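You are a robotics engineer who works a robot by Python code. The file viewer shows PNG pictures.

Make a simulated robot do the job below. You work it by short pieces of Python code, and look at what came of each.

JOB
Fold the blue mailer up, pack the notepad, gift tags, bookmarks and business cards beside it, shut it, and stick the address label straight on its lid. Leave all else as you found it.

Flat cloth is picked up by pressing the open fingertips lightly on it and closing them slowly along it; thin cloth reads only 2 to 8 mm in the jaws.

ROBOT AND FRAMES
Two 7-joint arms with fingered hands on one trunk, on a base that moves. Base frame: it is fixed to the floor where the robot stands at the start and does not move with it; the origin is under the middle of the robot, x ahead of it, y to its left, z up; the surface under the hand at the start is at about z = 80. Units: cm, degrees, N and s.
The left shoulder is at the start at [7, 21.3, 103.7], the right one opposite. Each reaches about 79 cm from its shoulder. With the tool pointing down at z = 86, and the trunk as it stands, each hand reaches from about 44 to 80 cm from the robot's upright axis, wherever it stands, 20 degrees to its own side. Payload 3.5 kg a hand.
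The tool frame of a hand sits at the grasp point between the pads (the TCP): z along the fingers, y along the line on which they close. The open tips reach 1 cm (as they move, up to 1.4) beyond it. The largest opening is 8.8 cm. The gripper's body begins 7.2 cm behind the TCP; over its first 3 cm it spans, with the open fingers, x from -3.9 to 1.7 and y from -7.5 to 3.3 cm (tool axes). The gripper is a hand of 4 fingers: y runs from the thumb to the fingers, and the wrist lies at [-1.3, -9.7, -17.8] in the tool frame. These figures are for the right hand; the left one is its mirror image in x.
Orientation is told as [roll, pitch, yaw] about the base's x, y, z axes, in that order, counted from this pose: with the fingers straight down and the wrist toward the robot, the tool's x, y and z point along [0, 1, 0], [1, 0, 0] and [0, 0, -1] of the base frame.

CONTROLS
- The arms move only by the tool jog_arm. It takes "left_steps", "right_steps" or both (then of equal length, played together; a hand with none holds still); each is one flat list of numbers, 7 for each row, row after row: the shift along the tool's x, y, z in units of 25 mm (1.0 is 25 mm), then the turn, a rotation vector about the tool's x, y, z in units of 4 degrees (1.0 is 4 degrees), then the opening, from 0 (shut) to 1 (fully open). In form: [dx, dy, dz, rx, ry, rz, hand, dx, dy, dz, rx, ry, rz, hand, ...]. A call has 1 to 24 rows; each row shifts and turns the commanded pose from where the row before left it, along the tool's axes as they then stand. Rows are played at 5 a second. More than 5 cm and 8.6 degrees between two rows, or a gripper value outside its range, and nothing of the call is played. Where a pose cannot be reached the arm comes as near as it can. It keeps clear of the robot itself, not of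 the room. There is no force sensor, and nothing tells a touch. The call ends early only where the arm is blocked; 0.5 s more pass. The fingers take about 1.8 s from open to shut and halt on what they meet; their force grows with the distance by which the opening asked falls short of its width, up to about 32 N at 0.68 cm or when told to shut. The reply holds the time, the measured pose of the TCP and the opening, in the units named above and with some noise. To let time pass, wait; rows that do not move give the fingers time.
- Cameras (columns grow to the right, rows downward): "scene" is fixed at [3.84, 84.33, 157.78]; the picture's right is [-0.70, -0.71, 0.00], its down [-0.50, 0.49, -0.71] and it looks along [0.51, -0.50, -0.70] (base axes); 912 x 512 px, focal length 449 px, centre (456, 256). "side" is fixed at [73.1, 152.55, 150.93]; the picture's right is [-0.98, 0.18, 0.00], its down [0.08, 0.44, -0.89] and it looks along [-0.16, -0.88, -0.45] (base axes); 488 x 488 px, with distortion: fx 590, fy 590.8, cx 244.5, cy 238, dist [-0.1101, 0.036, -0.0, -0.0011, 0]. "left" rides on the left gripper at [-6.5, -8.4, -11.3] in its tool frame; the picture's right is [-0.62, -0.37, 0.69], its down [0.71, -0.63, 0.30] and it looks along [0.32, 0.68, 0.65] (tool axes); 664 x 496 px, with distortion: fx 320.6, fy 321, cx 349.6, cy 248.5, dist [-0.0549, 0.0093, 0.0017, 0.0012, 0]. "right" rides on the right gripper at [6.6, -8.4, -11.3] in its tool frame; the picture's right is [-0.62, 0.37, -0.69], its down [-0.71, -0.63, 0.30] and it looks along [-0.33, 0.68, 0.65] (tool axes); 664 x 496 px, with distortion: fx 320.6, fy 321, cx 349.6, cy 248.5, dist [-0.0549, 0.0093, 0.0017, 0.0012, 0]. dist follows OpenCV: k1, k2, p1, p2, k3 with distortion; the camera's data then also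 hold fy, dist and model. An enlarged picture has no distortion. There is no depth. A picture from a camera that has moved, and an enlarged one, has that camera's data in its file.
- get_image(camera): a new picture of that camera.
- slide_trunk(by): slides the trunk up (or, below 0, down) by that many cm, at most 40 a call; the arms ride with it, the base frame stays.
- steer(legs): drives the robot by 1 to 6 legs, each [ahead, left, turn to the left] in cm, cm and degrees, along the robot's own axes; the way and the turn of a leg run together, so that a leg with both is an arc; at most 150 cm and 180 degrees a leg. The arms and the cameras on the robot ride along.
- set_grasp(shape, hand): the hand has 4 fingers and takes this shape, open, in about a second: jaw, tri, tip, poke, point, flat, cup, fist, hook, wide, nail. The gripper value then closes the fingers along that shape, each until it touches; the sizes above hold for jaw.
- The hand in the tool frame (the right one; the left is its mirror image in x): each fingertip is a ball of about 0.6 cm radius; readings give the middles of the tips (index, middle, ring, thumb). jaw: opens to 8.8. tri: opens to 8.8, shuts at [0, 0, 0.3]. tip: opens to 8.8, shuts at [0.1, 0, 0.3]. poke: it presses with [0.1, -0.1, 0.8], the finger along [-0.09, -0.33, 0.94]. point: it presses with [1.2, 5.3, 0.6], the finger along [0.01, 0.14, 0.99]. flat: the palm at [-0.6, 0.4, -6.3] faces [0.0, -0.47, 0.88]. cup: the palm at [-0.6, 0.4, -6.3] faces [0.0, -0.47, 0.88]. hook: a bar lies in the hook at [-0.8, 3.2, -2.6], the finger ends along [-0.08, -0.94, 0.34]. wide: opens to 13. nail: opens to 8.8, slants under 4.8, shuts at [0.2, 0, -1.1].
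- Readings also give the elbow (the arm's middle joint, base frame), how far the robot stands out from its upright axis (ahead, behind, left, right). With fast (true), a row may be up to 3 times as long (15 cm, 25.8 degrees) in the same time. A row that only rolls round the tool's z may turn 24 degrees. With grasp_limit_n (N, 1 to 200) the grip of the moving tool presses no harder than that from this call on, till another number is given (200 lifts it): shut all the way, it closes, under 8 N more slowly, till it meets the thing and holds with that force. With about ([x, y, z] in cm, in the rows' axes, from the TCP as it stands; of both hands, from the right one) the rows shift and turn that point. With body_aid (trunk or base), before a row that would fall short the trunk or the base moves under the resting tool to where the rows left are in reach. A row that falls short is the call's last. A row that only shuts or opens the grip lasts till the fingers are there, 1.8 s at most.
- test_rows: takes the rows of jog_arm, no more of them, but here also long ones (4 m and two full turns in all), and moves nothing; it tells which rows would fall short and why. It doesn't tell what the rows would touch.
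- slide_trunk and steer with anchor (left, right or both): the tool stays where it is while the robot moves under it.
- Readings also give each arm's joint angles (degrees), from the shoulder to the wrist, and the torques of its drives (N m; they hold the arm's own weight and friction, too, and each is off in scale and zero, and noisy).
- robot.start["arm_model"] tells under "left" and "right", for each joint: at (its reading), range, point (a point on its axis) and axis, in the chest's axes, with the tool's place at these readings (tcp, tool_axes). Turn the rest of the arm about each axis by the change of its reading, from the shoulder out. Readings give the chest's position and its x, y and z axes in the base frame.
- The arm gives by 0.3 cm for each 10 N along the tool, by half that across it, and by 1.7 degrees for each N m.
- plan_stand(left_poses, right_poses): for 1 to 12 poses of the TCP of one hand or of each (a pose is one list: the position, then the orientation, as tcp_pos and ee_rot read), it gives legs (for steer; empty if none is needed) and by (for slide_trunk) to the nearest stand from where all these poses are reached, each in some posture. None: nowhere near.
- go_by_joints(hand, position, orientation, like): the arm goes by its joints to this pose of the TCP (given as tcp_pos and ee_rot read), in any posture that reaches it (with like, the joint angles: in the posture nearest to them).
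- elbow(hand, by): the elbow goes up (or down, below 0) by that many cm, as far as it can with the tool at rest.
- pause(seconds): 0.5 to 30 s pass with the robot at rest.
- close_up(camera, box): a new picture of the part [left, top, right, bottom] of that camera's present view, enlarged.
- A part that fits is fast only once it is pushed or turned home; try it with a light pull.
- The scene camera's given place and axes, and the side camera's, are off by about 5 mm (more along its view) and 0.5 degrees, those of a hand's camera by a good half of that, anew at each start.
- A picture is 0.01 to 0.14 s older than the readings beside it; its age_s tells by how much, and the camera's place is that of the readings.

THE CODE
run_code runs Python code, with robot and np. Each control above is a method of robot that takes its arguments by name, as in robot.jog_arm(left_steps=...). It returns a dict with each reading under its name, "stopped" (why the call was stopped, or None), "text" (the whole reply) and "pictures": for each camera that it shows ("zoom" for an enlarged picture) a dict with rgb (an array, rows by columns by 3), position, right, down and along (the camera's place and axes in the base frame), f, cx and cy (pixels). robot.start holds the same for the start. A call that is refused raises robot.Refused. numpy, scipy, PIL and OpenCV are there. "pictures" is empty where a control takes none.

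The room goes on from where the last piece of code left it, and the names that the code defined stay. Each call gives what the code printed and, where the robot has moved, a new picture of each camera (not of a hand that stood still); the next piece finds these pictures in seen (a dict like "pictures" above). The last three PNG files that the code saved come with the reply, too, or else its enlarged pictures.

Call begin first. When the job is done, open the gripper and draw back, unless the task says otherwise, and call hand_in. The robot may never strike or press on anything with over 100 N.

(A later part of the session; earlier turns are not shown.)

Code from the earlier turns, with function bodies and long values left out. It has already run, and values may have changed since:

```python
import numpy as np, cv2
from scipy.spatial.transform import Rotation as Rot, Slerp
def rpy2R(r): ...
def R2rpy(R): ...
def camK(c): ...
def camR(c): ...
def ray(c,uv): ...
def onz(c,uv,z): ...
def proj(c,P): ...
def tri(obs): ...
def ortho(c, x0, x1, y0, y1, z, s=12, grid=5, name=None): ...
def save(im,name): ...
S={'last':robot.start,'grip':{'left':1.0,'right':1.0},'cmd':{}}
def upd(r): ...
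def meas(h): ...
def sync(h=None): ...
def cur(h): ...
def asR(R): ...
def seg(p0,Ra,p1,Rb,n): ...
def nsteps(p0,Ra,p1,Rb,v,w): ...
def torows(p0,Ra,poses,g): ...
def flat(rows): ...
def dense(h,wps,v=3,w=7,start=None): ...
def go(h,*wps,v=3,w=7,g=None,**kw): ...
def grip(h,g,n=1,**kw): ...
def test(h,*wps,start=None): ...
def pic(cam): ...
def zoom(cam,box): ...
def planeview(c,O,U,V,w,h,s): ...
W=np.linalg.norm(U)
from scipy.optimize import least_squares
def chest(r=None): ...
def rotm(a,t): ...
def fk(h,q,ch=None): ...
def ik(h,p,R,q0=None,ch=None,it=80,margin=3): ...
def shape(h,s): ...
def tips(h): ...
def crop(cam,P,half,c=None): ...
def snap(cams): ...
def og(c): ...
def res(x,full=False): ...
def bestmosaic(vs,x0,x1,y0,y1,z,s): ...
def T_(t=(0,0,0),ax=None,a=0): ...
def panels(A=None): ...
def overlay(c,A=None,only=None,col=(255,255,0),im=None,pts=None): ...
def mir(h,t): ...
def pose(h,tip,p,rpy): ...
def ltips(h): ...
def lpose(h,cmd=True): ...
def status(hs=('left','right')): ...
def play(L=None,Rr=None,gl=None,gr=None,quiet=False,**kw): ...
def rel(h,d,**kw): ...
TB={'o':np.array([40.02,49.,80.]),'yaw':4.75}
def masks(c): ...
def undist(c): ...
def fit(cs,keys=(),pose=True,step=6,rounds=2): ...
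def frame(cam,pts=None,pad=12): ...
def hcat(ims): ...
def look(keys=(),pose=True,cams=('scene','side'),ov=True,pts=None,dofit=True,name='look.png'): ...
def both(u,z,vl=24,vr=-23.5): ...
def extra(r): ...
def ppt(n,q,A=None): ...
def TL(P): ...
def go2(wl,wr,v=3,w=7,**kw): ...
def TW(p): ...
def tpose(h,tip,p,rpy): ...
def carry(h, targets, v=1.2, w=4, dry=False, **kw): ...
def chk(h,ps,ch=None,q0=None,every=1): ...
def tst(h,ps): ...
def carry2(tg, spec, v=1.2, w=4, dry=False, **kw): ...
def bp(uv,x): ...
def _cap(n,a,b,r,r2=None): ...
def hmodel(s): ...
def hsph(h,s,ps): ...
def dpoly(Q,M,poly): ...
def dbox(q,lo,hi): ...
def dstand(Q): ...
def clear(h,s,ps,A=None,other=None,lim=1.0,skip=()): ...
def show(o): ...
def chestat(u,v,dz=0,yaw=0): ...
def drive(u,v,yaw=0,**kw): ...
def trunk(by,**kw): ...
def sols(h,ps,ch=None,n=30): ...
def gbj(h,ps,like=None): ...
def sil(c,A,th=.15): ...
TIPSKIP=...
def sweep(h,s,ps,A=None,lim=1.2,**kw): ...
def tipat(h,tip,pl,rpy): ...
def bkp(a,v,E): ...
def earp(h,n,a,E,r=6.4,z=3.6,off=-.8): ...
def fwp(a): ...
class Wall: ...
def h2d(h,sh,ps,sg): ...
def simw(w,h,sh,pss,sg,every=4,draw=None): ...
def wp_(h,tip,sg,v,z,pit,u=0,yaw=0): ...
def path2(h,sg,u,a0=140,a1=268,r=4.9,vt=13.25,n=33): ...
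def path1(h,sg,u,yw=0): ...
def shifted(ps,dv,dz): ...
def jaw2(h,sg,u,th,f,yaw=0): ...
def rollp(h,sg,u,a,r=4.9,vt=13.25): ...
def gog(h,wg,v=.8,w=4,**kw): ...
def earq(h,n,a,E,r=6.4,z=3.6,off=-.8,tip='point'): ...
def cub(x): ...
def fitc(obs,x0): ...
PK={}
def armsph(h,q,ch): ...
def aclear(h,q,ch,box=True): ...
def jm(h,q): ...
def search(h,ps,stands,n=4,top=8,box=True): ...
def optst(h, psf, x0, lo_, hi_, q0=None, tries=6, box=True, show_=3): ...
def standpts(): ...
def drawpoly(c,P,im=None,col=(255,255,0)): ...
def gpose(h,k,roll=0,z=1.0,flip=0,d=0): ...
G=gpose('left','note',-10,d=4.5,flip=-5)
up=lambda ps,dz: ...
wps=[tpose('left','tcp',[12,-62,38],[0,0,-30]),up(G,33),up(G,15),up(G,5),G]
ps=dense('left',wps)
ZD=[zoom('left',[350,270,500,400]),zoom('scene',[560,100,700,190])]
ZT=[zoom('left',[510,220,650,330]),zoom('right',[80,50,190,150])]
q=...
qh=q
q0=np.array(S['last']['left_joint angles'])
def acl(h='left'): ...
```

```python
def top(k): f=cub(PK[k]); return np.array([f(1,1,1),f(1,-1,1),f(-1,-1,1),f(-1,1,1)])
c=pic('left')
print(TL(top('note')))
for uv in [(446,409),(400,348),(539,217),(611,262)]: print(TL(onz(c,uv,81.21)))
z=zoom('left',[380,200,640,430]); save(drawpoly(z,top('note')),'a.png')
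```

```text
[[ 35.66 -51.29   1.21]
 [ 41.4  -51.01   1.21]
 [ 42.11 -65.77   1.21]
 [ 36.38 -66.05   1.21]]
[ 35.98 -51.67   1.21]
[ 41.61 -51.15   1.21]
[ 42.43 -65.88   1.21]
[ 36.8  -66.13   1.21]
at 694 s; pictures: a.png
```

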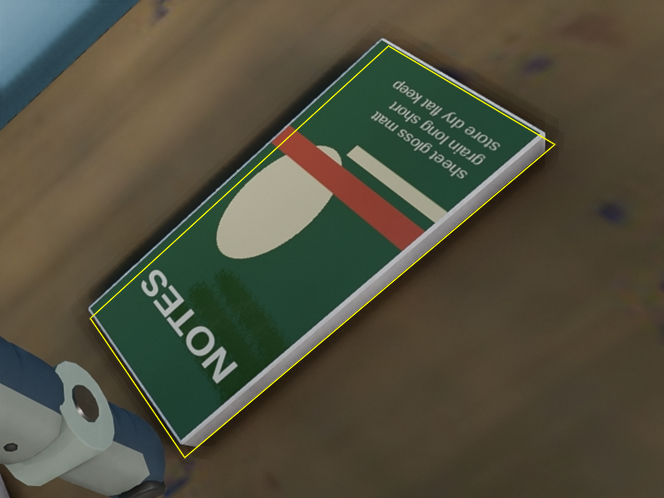

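```python
PK['note'][:2]+=[.3,-.15]
G=gpose('left','note',-7,d=4.4,flip=-4,z=.8)
for q0 in (None,[104,73,6,56,2,-4,-13],[90,73,30,56,12,-4,-13],[120,70,-40,56,-10,-4,-13]):
    q,e=ik('left',*G,q0); print(q.round(),e,aclear('left',q,chest())['stand'])
for dz in (7,4):
    go('left',up(G,dz),quiet=True,v=1.2,g=.9); acl()
z=zoom('side',[80,60,260,240]); z2=zoom('scene',[420,40,640,200]); save(hcat([z['rgb'],z2['rgb']]),'a.png')
```

```text
[99. 65.  3. 51.  7. -5.  1.] 0.01 (1.0, 'fore')
[99. 67. 10. 51. 11. -4. -4.] 0.02 (1.0, 'fore')
[ 94.  72.  27.  50.  18.  -2. -16.] 0.0 (1.2, 'fore')
[100.  63.  -2.  51.   4.  -5.   6.] 0.0 (0.9, 'fore')
arm [129, 64, -17, 63, 13, -6, -3] {'stand': (5.8, 'j5')} chest z 118.77
arm [119, 65, -10, 60, 10, -4, -2] {'stand': (3.7, 'j5')} chest z 118.77
at 697 s; pictures: scene, left, side, a.png
```

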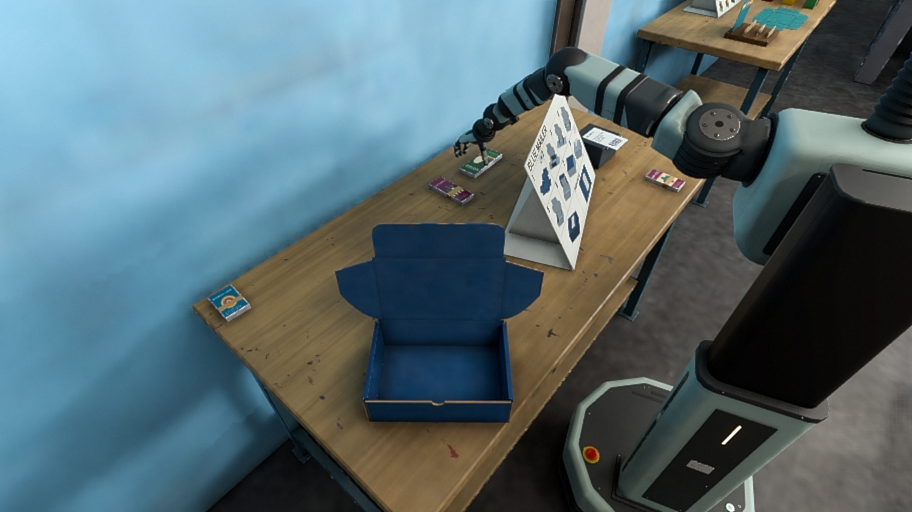

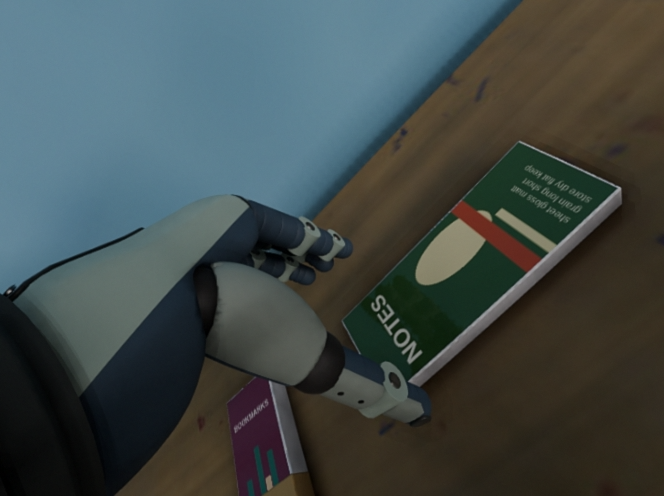

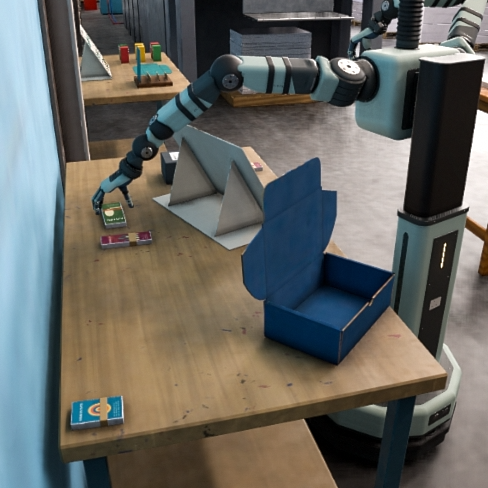

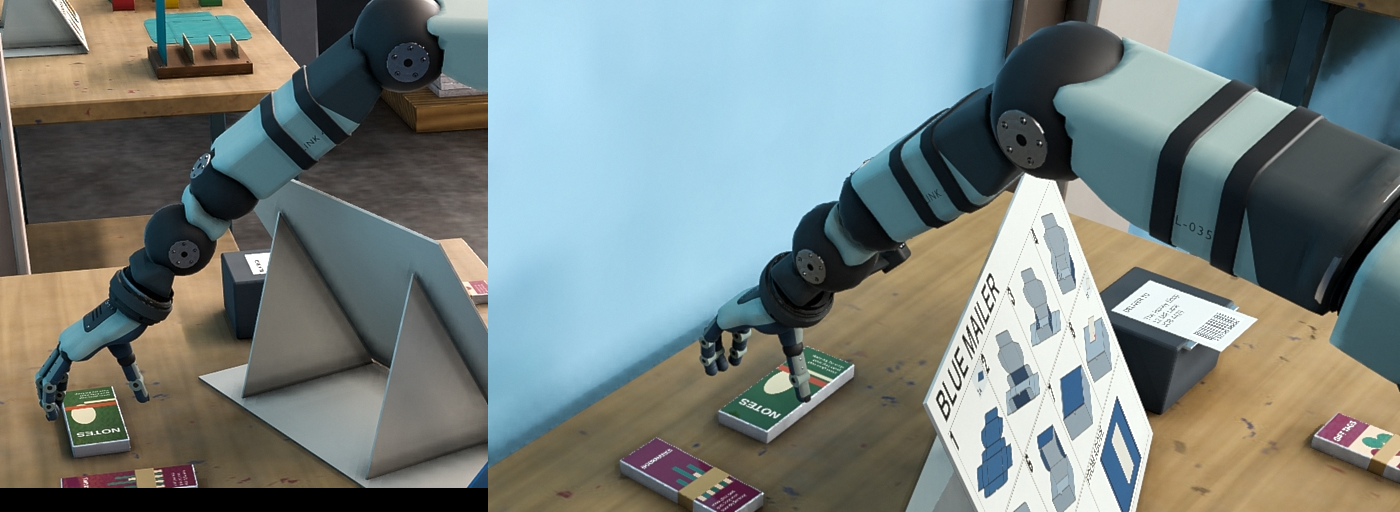

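```python
cs=pic('scene'); cr=pic('right')
za=zoom('scene',[480,250,760,512]); zb=zoom('right',[60,130,260,290]); zc=zoom('side',[280,330,488,488])
save(hcat([za['rgb'],zb['rgb']]),'a.png'); save(zc['rgb'],'b.png'); print(za['rgb'].shape,zb['rgb'].shape)
for rl,fl,d in ((-7,-4,4.4),(-10,-8,4.6),(-12,-10,4.7)):
    for u in (-44,-42.5,-41):
      for dz in (12,15,18):
        ch=chestat(u,-41.2,dz,-71.5); q,e=ik('left',*gpose('left','note',rl,d=d,flip=fl,z=.85),None,ch); print(rl,u,dz,e,aclear('left',q,ch)['stand'],end=' | ')
      print()
```

```text
(512, 912, 3) (498, 664, 3)
-7 -44 12 0.0 (1.0, 'fore') | -7 -44 15 0.0 (1.0, 'fore') | -7 -44 18 0.01 (0.7, 'fore') | 
-7 -42.5 12 0.0 (2.0, 'j5') | -7 -42.5 15 0.02 (2.0, 'j5') | -7 -42.5 18 0.03 (2.0, 'j5') | 
-7 -41 12 0.01 (2.5, 'j5') | -7 -41 15 0.02 (2.5, 'j5') | -7 -41 18 0.0 (2.5, 'j5') | 
-10 -44 12 0.01 (1.5, 'fore') | -10 -44 15 0.0 (1.5, 'fore') | -10 -44 18 0.01 (1.2, 'fore') | 
-10 -42.5 12 0.0 (2.7, 'fore') | -10 -42.5 15 0.0 (2.8, 'fore') | -10 -42.5 18 0.05 (2.6, 'fore') | 
-10 -41 12 0.01 (3.5, 'j5') | -10 -41 15 0.03 (3.5, 'j5') | -10 -41 18 0.0 (3.5, 'j5') | 
-12 -44 12 0.03 (1.6, 'fore') | -12 -44 15 0.0 (1.6, 'fore') | -12 -44 18 0.02 (1.2, 'fore') | 
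-12 -42.5 12 0.01 (2.9, 'fore') | -12 -42.5 15 0.0 (3.0, 'fore') | -12 -42.5 18 0.0 (2.8, 'fore') | 
-12 -41 12 0.02 (3.8, 'fore') | -12 -41 15 0.04 (3.9, 'fore') | -12 -41 18 0.0 (3.9, 'fore') |
at 697 s; pictures: a.png, b.png
```

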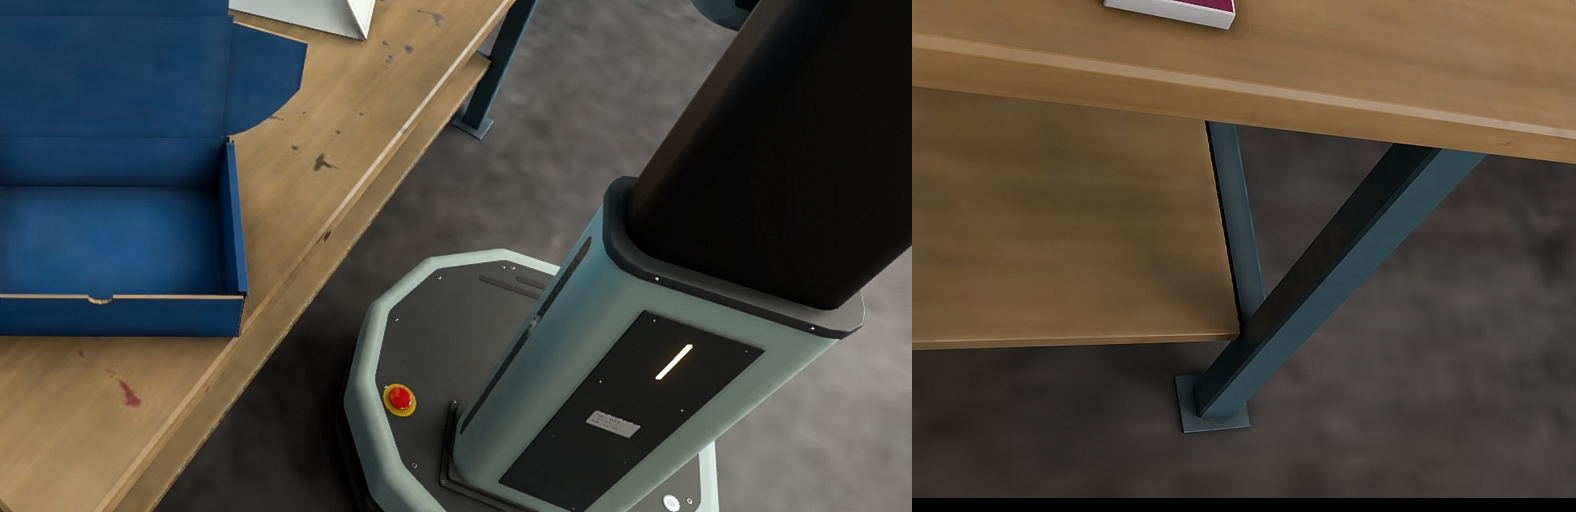

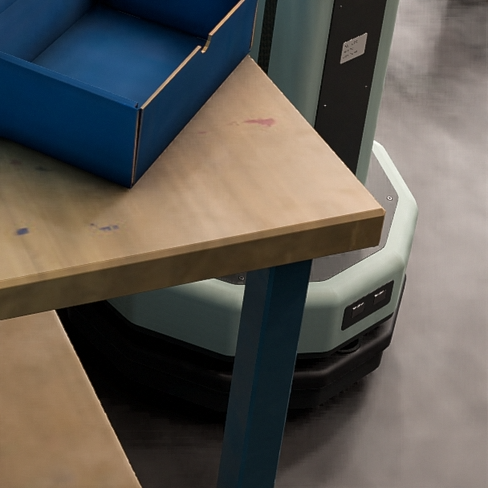

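```python
P,e=tri([(za,(491,62)),(zb,(1239-912,334))]); print(TL(P),e)
for uv in [(58,312),(140,487)]: print(TL(onz(zc,uv,P[2])))
for uv in [(338,400),(345,470)]: print('base rim',TL(onz(za,uv,5)))
```

```text
[  -9.55 -104.59  -58.33] [0.11, 0.11]
[ -9.94 -24.31 -58.33]
[ -9.5    4.17 -58.33]
base rim [-20.3  -30.71 -75.  ]
base rim [-27.01 -21.73 -75.  ]
at 697 s; pictures: none, as the robot has not moved
```

```python
G=gpose('left','note',-8,d=4.2,flip=-5,z=.82)
go('left',up(G,6),quiet=True,v=1.2)
drive(-40.5,-41.2,-71.5,anchor='left'); acl()
go('left',up(G,2.5),quiet=True,v=1); o=acl()
c=pic('left'); save(drawpoly(c,top('note')),'a.png'); print(TL(tips('left')))
```

```text
drive None  [-40.39 -40.96] -71.8
arm [138, 64, -24, 75, 12, 3, -3] {'stand': (6.2, 'j5')} chest z 118.77
arm [127, 66, -15, 71, 10, 4, -3] {'stand': (4.1, 'j5')} chest z 118.77
[[ 42.99 -55.34   3.16]
 [ 43.41 -54.02   3.25]
 [ 43.5  -52.59   3.27]
 [ 34.27 -54.49   3.34]]
at 701 s; pictures: scene, right, left, side, a.png
```

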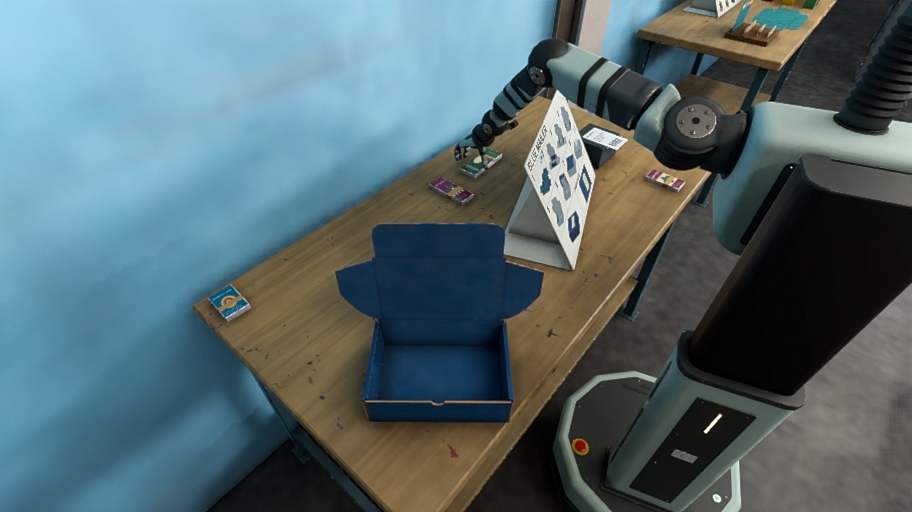

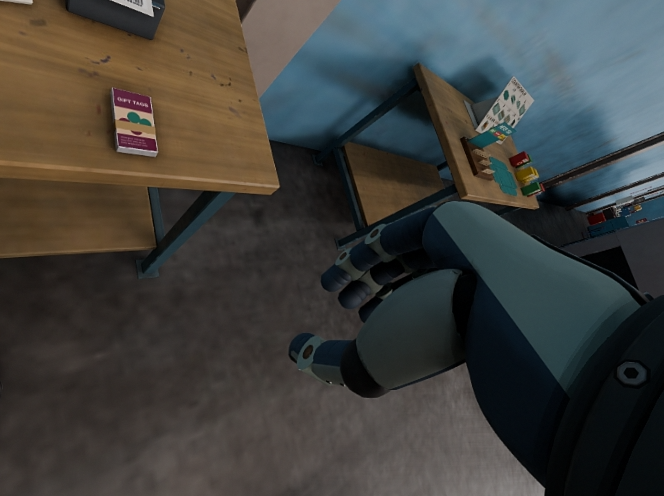

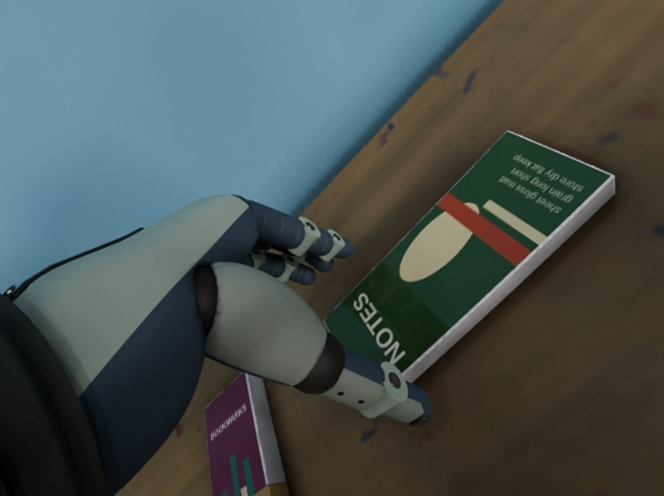

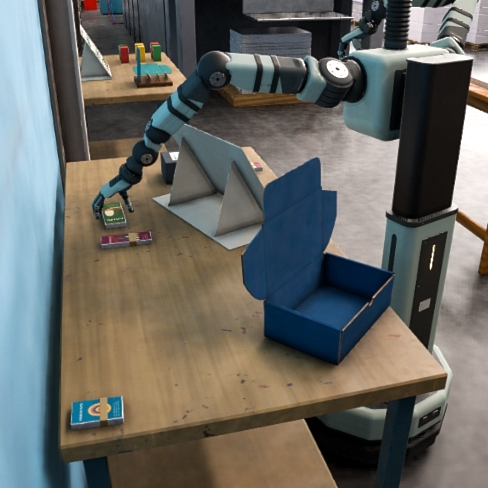

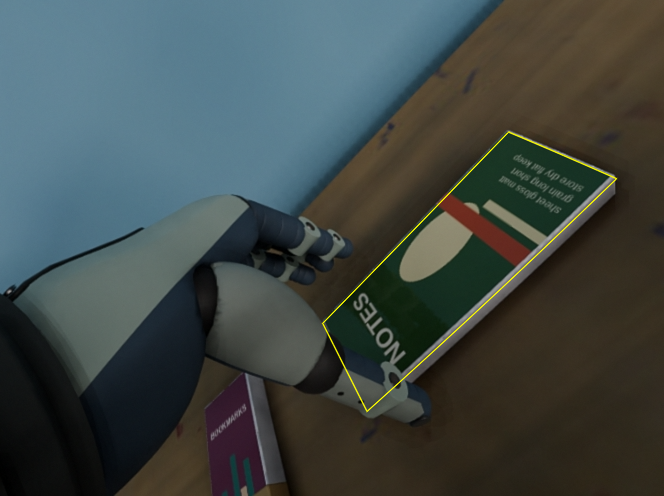

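```python
G=(G[0]+TW([.3,0,0])-TW([0,0,0]),G[1])
go('left',up(G,1.2),G,quiet=True,v=.6); acl(); print(TL(tips('left')))
grip('left',0); grip('left',0,n=2); print(TL(tips('left')))
go('left',up(G,4),quiet=True,v=.6); acl(); status(['left'])
z=zoom('side',[70,150,170,250]); z2=zoom('scene',[430,110,530,200]); save(hcat([z['rgb'],z2['rgb']]),'a.png')
```

```text
arm [114, 67, -7, 66, 8, 4, -1] {'stand': (3.0, 'j5'), 'table': (14.1, 'j6')} chest z 118.78
[[ 43.27 -55.33   0.75]
 [ 43.69 -54.01   0.84]
 [ 43.78 -52.58   0.86]
 [ 34.55 -54.49   0.91]]
L [72.35 -7.82  1.24] [-7.9 -0.1 47.6] w 4.61 err [-0.1  -0.12  0.14] 0.1 idx [74.97 -5.61  0.99] th [ 70.38 -10.13   0.95] J [115, 67, -7, 66, 8, 4, -1]
L [72.36 -7.81  1.24] [-7.9 -0.1 47.6] w 4.34 err [-0.1  -0.12  0.14] 0.1 idx [74.97 -5.6   0.99] th [ 70.38 -10.13   0.95] J [115, 67, -7, 66, 8, 4, -1]
[[ 42.51 -55.22   0.99]
 [ 42.43 -53.8    0.77]
 [ 42.42 -52.45   0.87]
 [ 36.09 -54.63   0.95]]
arm [131, 66, -18, 72, 11, 3, -3] {'stand': (4.9, 'j5')} chest z 118.77
L [72.41 -8.04  5.13] [-7.8  0.1 47.7] w 4.3 err [-0.04 -0.34  0.03] 0.2 idx [74.93 -5.91  4.81] th [ 70.42 -10.33   4.82] J [131, 66, -18, 72, 11, 3, -3]
at 706 s; pictures: scene, left, side, a.png
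```

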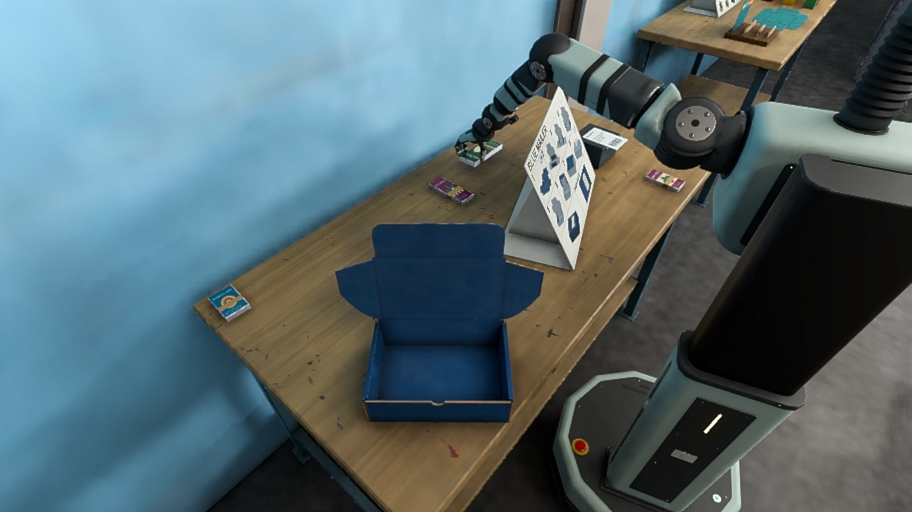

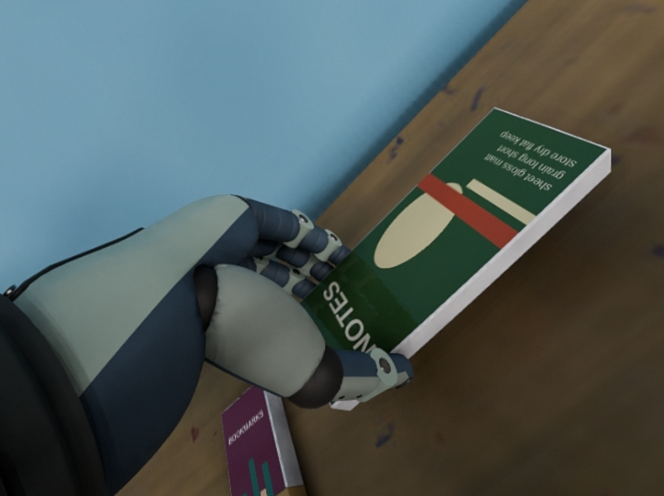

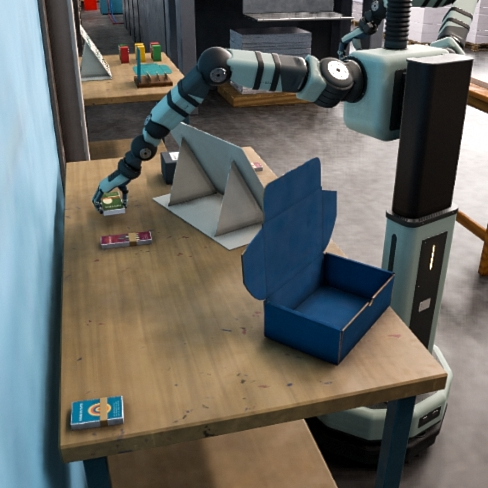

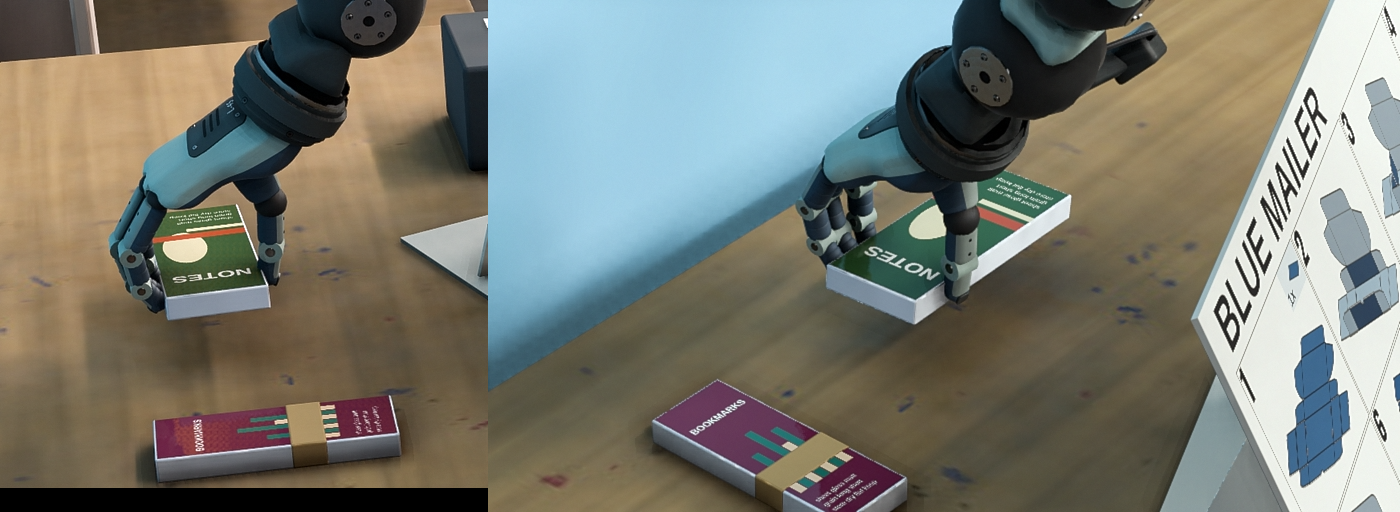

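```python
def fit6(k,obs,p0,R0_):
    l,w,h=PK[k][3:6]
    def PR(x): return p0+x[:3],Rot.from_rotvec(x[3:],degrees=True).as_matrix()@R0_
    def res(x):
        p,R=PR(x); return np.concatenate([(proj(c,p+R@np.array([a*l/2,b*w/2,(cc-.5)*h]))[0]-uv)/c['f']*np.linalg.norm(c['position']-p)*(2 if c['cam'] in('left','right') else 1) for c,(a,b,cc),uv in obs])
    o=least_squares(res,np.zeros(6)); p,R=PR(o.x); print('pack',TL(p),Rot.from_matrix(R).as_euler('xyz',degrees=True).round(1),'rms',np.sqrt((o.fun**2).mean()).round(2)); return p,R
def packpose(k): x=PK[k]; return TW([x[0],x[1],x[5]/2]),Rot.from_euler('z',x[2]+TB['yaw'],degrees=True).as_matrix()
cl=pic('left'); o=np.array([488,0])
p,R=packpose('note')
p,R=fit6('note',[(cl,(-1,-1,1),(495,108)),(cl,(-1,1,1),(611,149)),(cl,(-1,1,0),(610,169)),(z2,(1,-1,1),(827,268)-o),(z2,(1,1,1),(916,301)-o),(z2,(1,1,0),(915,324)-o),(z2,(-1,1,1),(1071,194)-o),(z2,(-1,1,0),(1070,217)-o),(z,(1,-1,1),(165,297)),(z,(1,1,1),(269,286)),(z,(1,1,0),(270,307)),(z,(1,-1,0),(168,320))],p+[0,0,4],R)
ph,Rh=meas('left'); HOLD=(Rh.T@(p-ph),Rh.T@R); print(HOLD[0]); print((tips('left')-p)@R)
```

```text
pack [ 39.23 -58.74   4.22] [-0.8 -2.5 99. ] rms 0.09
[-3.73  0.39  1.43]
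[[ 3.14 -3.26  0.41]
 [ 4.53 -3.4   0.18]
 [ 5.84 -3.51  0.29]
 [ 4.21  2.97  0.46]]
at 706 s; pictures: none, as the robot has not moved
```

```python
def holdpose(h,pl,yaw,hold=None):
    # hand pose so that the held pack's middle is at box point pl with its long axis at box yaw
    t,Rr=hold or HOLD; Rp=BR_()@Rot.from_euler('z',yaw,degrees=True).as_matrix(); R=Rp@Rr.T; return W(pl)-R@t,R
go('left',up(G,12),quiet=True,v=1.2); acl()
go('left',up(G,36),quiet=True,v=1.8,w=4); acl()
qa=np.array(S['last']['left_joint angles']); qb=np.array([160,42,20,108,45,-20,-25.])
wps=[fk('left',qa+(qb-qa)*t)[:2] for t in np.linspace(0,1,7)[1:]]
wps=[(np.r_[p[:2],117.5],R) for p,R in wps]
print([ (TL(p).round(),R2rpy(R).round()) for p,R in wps]); tst('left',dense('left',wps))
for u in (0,1,2,3):
    P=holdpose('left',[u,0,.3+.6],90); print(u,Lc(P[0]),R2rpy(BR_().T@P[1]).round(1)); sweep('left',.7,[up(P,d) for d in (0,3,6,10,15,20,25)],lim=3,skip=TIPSKIP)
```

```text
arm [152, 58, -33, 79, 16, -2, -3] {'stand': (9.4, 'j6')} chest z 118.82
arm [163, 32, -52, 72, 5, -34, 8] {} chest z 118.92
[(array([ 35., -61.,  38.]), array([-9.,  5., -6.])), (array([ 29., -66.,  38.]), array([ -9.,   9., -15.])), (array([ 23., -71.,  38.]), array([ -9.,  12., -25.])), (array([ 17., -74.,  38.]), array([ -9.,  13., -36.])), (array([ 10., -77.,  38.]), array([ -8.,  13., -47.])), (array([  4., -78.,  38.]), array([ -6.,  11., -59.]))]
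left every row is in reach
0 [0.06 3.94 1.64] [-10.4   0.6  -6.4]
left clear: mid1/Bk:2.6 mid2/Bk:2.6 palm/sL:2.6 palm/iL:2.6 mid1/lid:2.8 mid2/lid:2.8 ring1/Bk:3.0 ring2/Bk:3.0
1 [1.06 3.94 1.64] [-10.4   0.6  -6.4]
left clear: mid1/Bk:1.7 mid2/Bk:1.7 mid1/lid:1.8 mid2/lid:1.8 ring1/Bk:2.0 ring2/Bk:2.0 mid3/Bk:2.1 ring3/Bk:2.1 ring1/lid:2.1
2 [2.06 3.94 1.64] [-10.4   0.6  -6.4]
left clear: mid1/Bk:0.7 mid2/Bk:0.7 mid1/lid:0.8 mid2/lid:0.8 ring1/Bk:1.0 ring2/Bk:1.0 mid3/Bk:1.1 ring3/Bk:1.1 ring1/lid:1.1
3 [3.06 3.94 1.64] [-10.4   0.6  -6.4]
left clear: mid1/Bk:-0.3 mid2/Bk:-0.3 mid1/lid:-0.1 mid2/lid:-0.1 ring1/Bk:-0.0 ring2/Bk:-0.0 mid3/Bk:0.1 ring3/Bk:0.1 ring1/lid:0.2
at 711 s; pictures: scene, left, side
```

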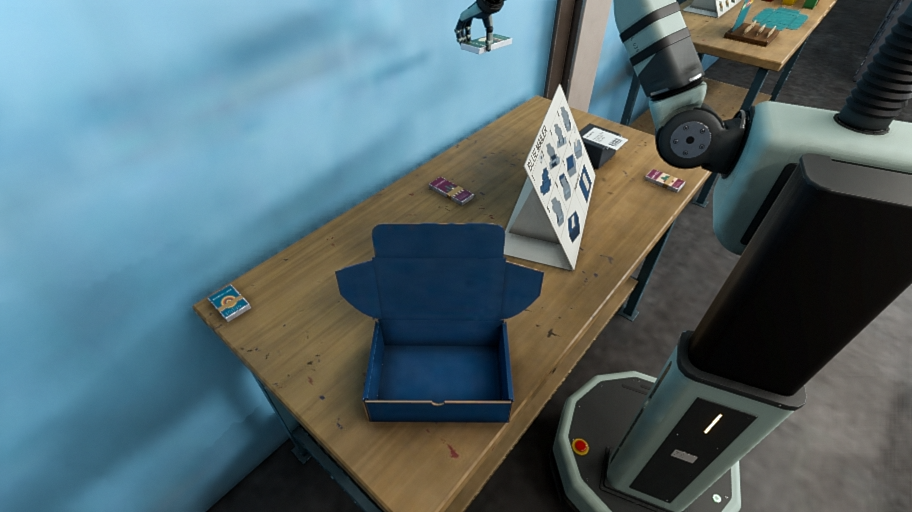

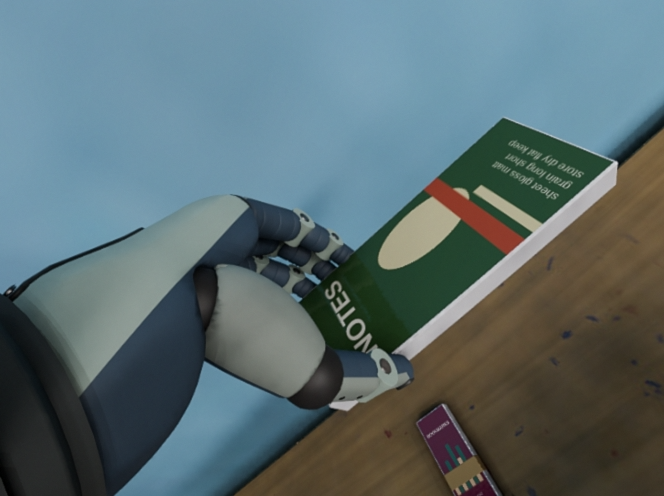

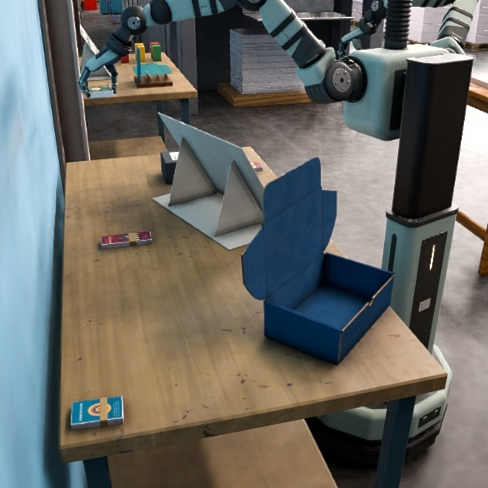

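```python
wps=[(p,Rot.from_euler('z',R2rpy(R)[2],degrees=True).as_matrix()@rpy2R([-9,0,0])) for p,R in wps]
go('left',*wps,v=3.5,w=6); acl()
```

```text
L [ 67.42 -49.44  37.47] [ -9.2   0.1 -13.9] w 4.22 err [-0.   -0.21 -0.03] 0.2 idx [ 70.52 -50.62  37.25] th [ 64.32 -48.82  37.22] J [166, -6, -38, 112, -38, -20, 5]
arm [166, -6, -38, 112, -38, -20, 5] {} chest z 118.81
at 716 s; pictures: scene, left, side
```

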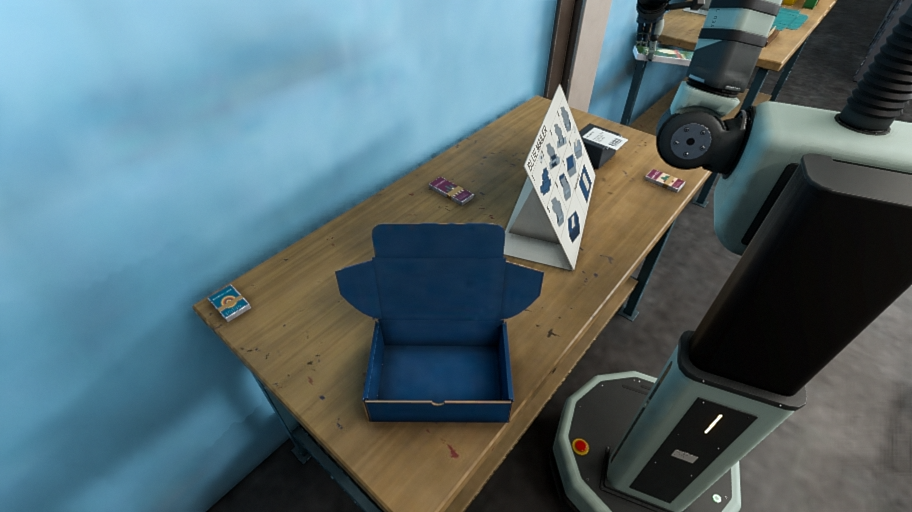

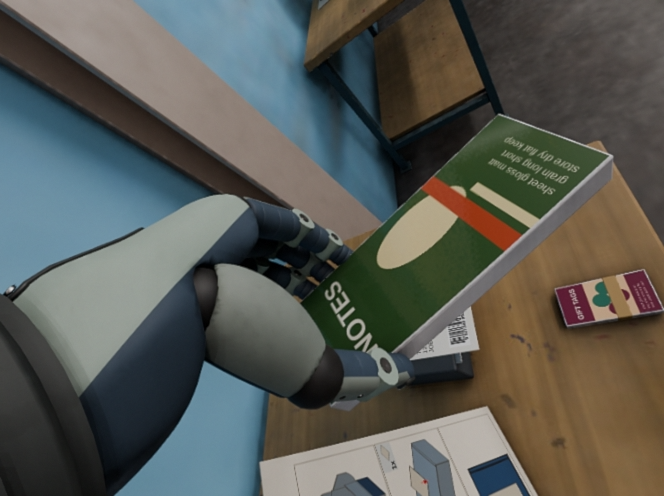

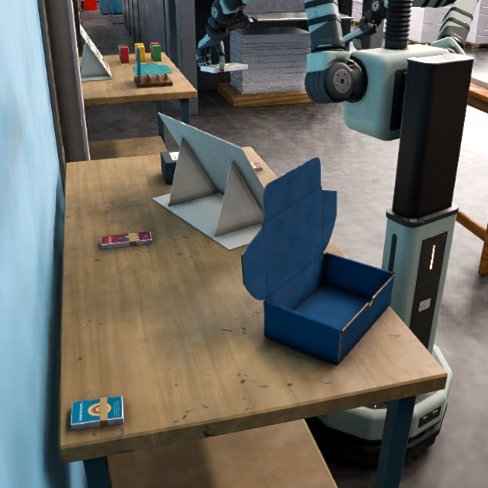

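```python
drive(-56,5,-12); acl()
P=holdpose('left',[.8,0,.9],90)
pre=holdpose('left',[-2,0,20],90); pre0=holdpose('left',[-4,0,36],90)
print(Lc(cur('left')[0]))
q=None
for w_ in (pre0,pre):
    q,e=ik('left',*w_,q); print(q.round(),e,aclear('left',q,chest()))
ch=chest(); ch=(ch[0]-[0,0,14],ch[1])
for w_ in (pre,up(P,8),P):
    q,e=ik('left',*w_,q,ch); print(q.round(),e,aclear('left',q,ch))
sweep('left',.65,dense('left',[pre0,pre]),lim=6)
tst('left',dense('left',[pre0,pre,up(P,8),P]))
```

```text
drive None  [-56.06   4.48] -12.8
arm [166, -6, -38, 112, -38, -21, 5] {} chest z 118.83
[-14.13  11.47  37.5 ]
[151.   5. -21.  87. -58. -37. -13.] 0.0 {'stand': (56.4, 'j6'), 'wall': (51.2, 'j6'), 'table': (42.2, 'up'), 'disp': (104.6, 'j6'), 'box': (28.2, 'j6')}
[133.   2. -21.  92. -52. -16. -27.] 0.02 {'stand': (49.2, 'j6'), 'wall': (49.9, 'j6'), 'table': (33.6, 'j6'), 'disp': (97.7, 'j6'), 'box': (17.8, 'j6')}
[147.   4. -20.  85. -57. -34. -13.] 0.01 {'stand': (49.2, 'j6'), 'wall': (49.9, 'j6'), 'table': (31.8, 'up'), 'disp': (97.7, 'j6'), 'box': (17.8, 'j6')}
[133.   1. -18.  86. -52. -21. -20.] 0.0 {'stand': (45.4, 'j6'), 'wall': (48.1, 'j6'), 'table': (22.5, 'j6'), 'disp': (93.1, 'j6'), 'box': (13.5, 'j6')}
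[123.   1. -18.  85. -50. -13. -25.] 0.02 {'stand': (45.9, 'j6'), 'wall': (48.1, 'j6'), 'table': (14.5, 'j6'), 'disp': (92.1, 'j6'), 'box': (6.6, 'j6')}
left clear: 
left every row is in reach
at 721 s; pictures: scene, right, left, side
```

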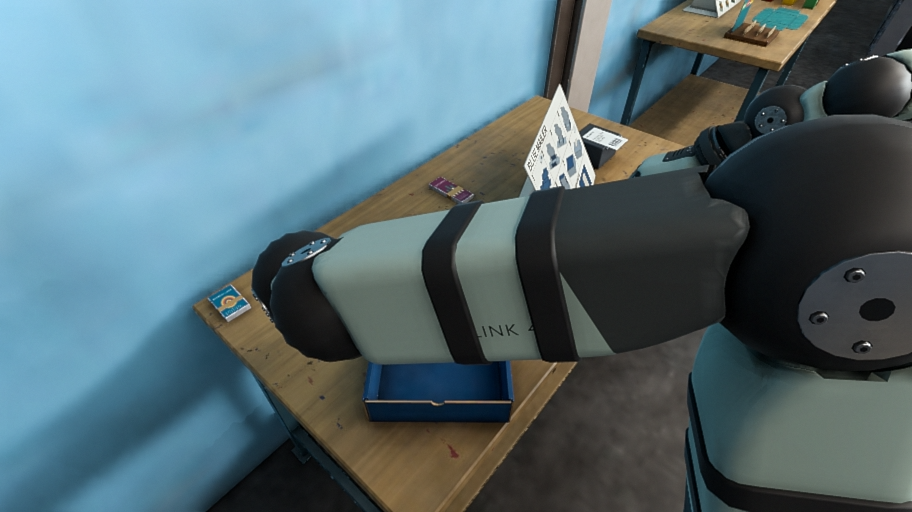

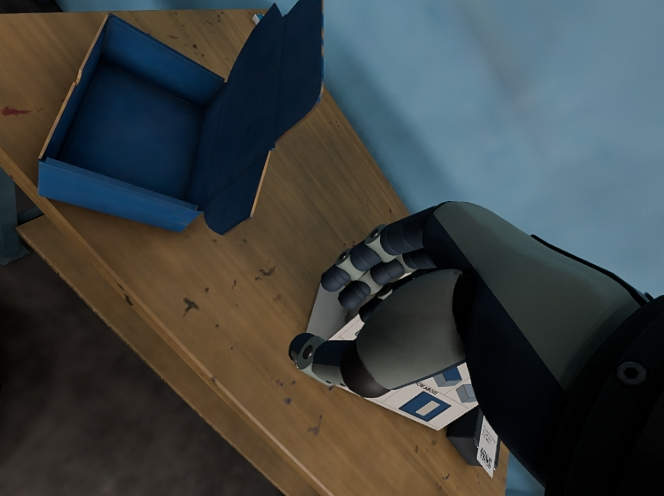

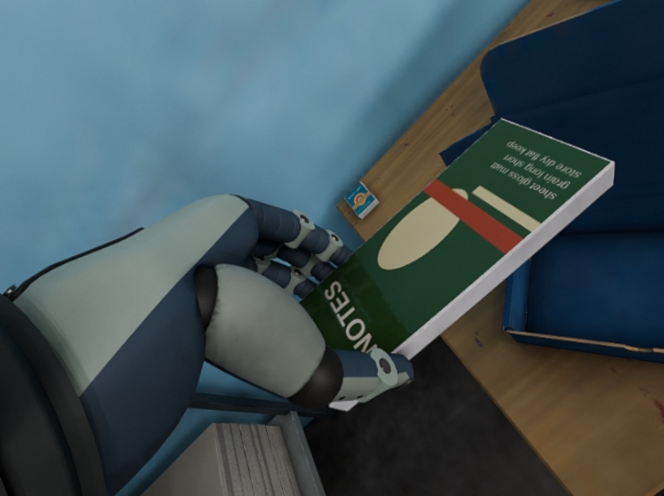

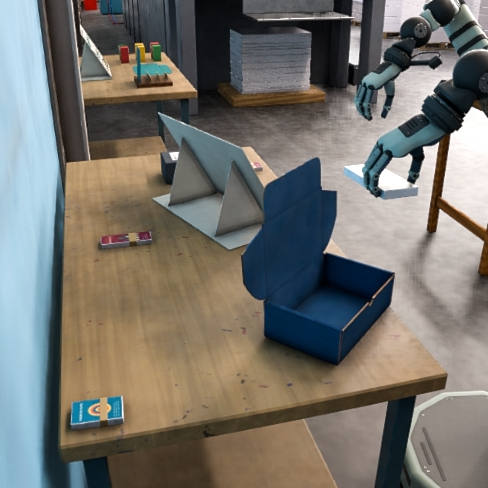

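```python
go('left',pre0,pre,quiet=True,v=2.5,w=4); go('left',up(P,10),up(P,3),v=1.5,w=4); acl()
def drawpack(c,k,p,R,im=None):
    l,w,h=PK[k][3:6]
    for s in (1,-1): im=drawpoly(c,np.array([p+R@np.array([a*l/2,b*w/2,s*h/2]) for a,b in((1,1),(1,-1),(-1,-1),(-1,1))]),im,(255,255,0) if s>0 else (255,0,255))
    return im
def held(h): ph,Rh=meas(h); return ph+Rh@HOLD[0],Rh@HOLD[1]
cl=pic('left'); zr=zoom('right',[20,0,260,240])
save(hcat([overlay(c,only=['base','F','iL','iR'],im=drawpack(c,'note',*held('left')),col=(0,255,0)) for c in (cl,zr)]),'a.png')
```

```text
L [1.11 3.72 4.6 ] [-10.4   0.6  -6.5] w 4.18 err [ 0.25 -0.22 -0.04] 0.1 idx [4.24 2.64 4.32] th [-2.09  4.02  4.4 ] J [107, 4, -14, 77, -45, -6, -31]
arm [107, 4, -14, 77, -45, -6, -31] {'box': (9.5, 'j6')} chest z 118.68
at 728 s; pictures: scene, left, side, a.png
```

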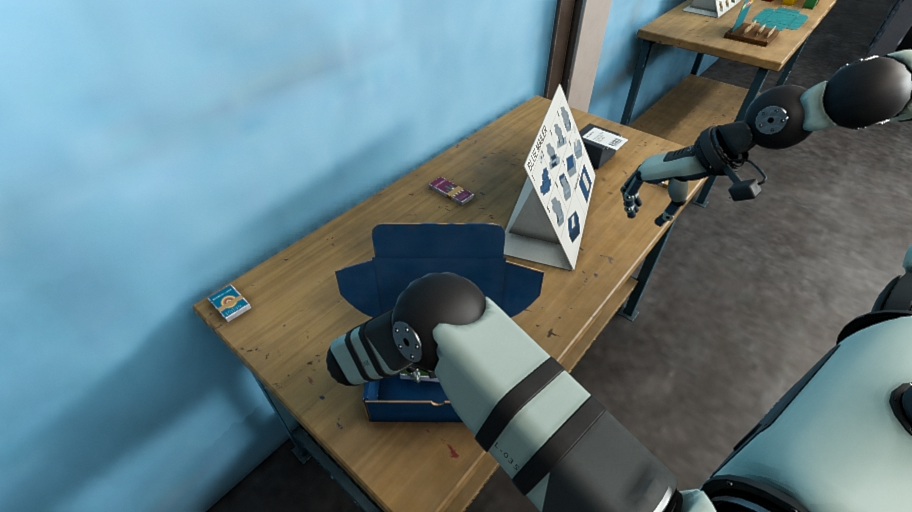

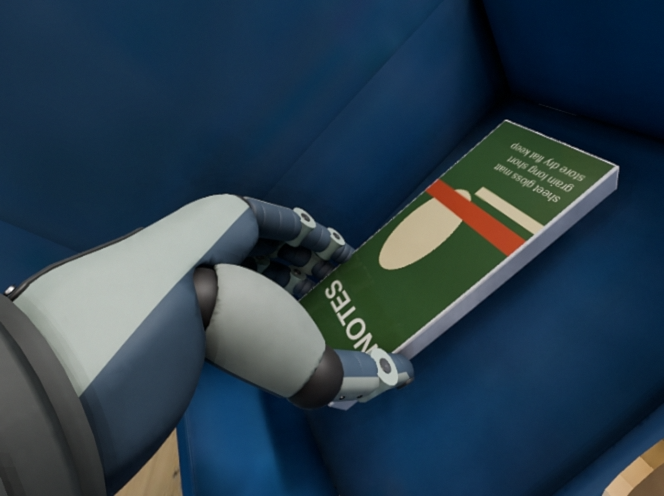

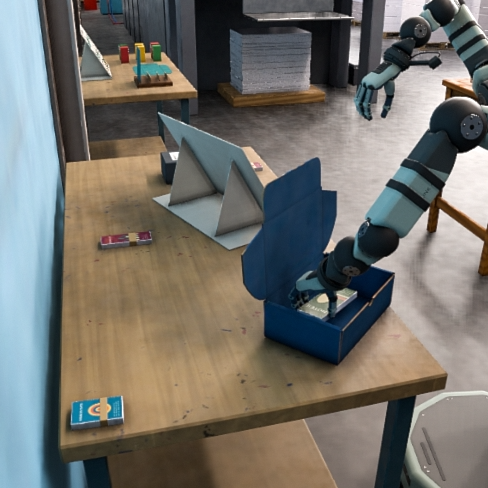

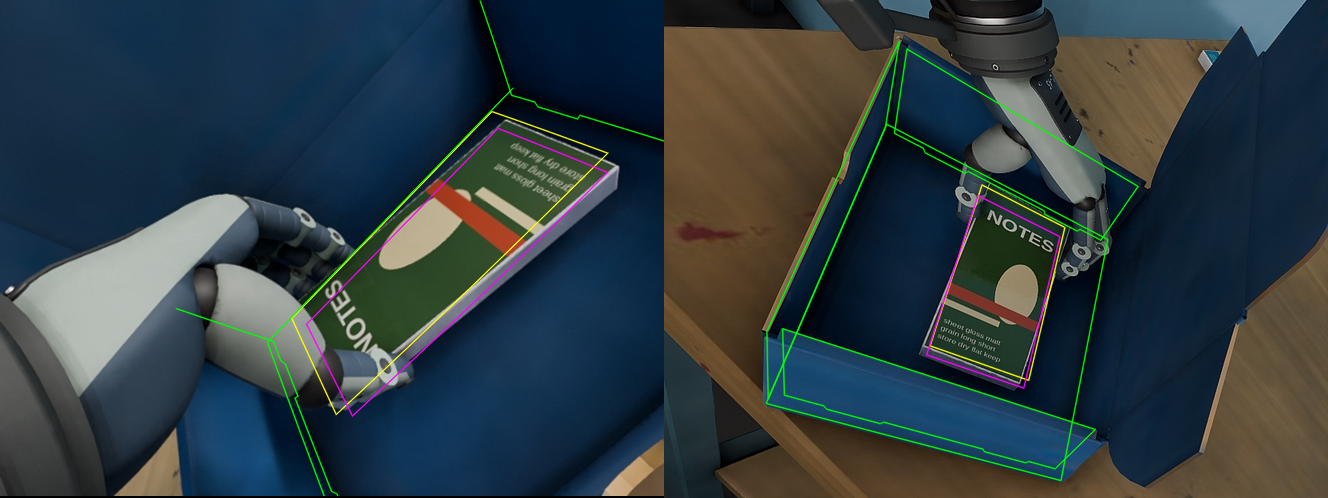

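```python
go('left',up(P,.8),up(P,0),v=.5,w=4)
grip('left',.76,n=2)
go('left',up(P,4),v=.8,quiet=True)
pre=(up(P,22)[0]+BR_()@[-2.5,0,0],P[1])
go('left',up(P,10),pre,v=2)
zr=zoom('right',[20,0,260,240]); save(zr['rgb'],'a.png')
```

```text
L [1.04 3.75 1.69] [-10.6   0.5  -6.5] w 4.16 err [ 0.18 -0.19  0.05] 0.3 idx [4.17 2.67 1.42] th [-2.16  4.05  1.49] J [102, 4, -13, 73, -45, -5, -31]
L [1.02 3.86 1.58] [-10.5   0.6  -6.5] w 6.87 err [ 0.16 -0.09 -0.06] 0.2 idx [4.82 2.85 1.38] th [-3.05  4.32  1.37] J [102, 4, -13, 73, -45, -5, -31]
L [-1.52  3.79 23.54] [-10.5   0.6  -6.5] w 6.87 err [ 0.12 -0.16 -0.1 ] 0.2 idx [ 2.28  2.78 23.34] th [-5.59  4.25 23.33] J [137, 2, -20, 92, -52, -20, -25]
at 736 s; pictures: scene, left, side, a.png
```

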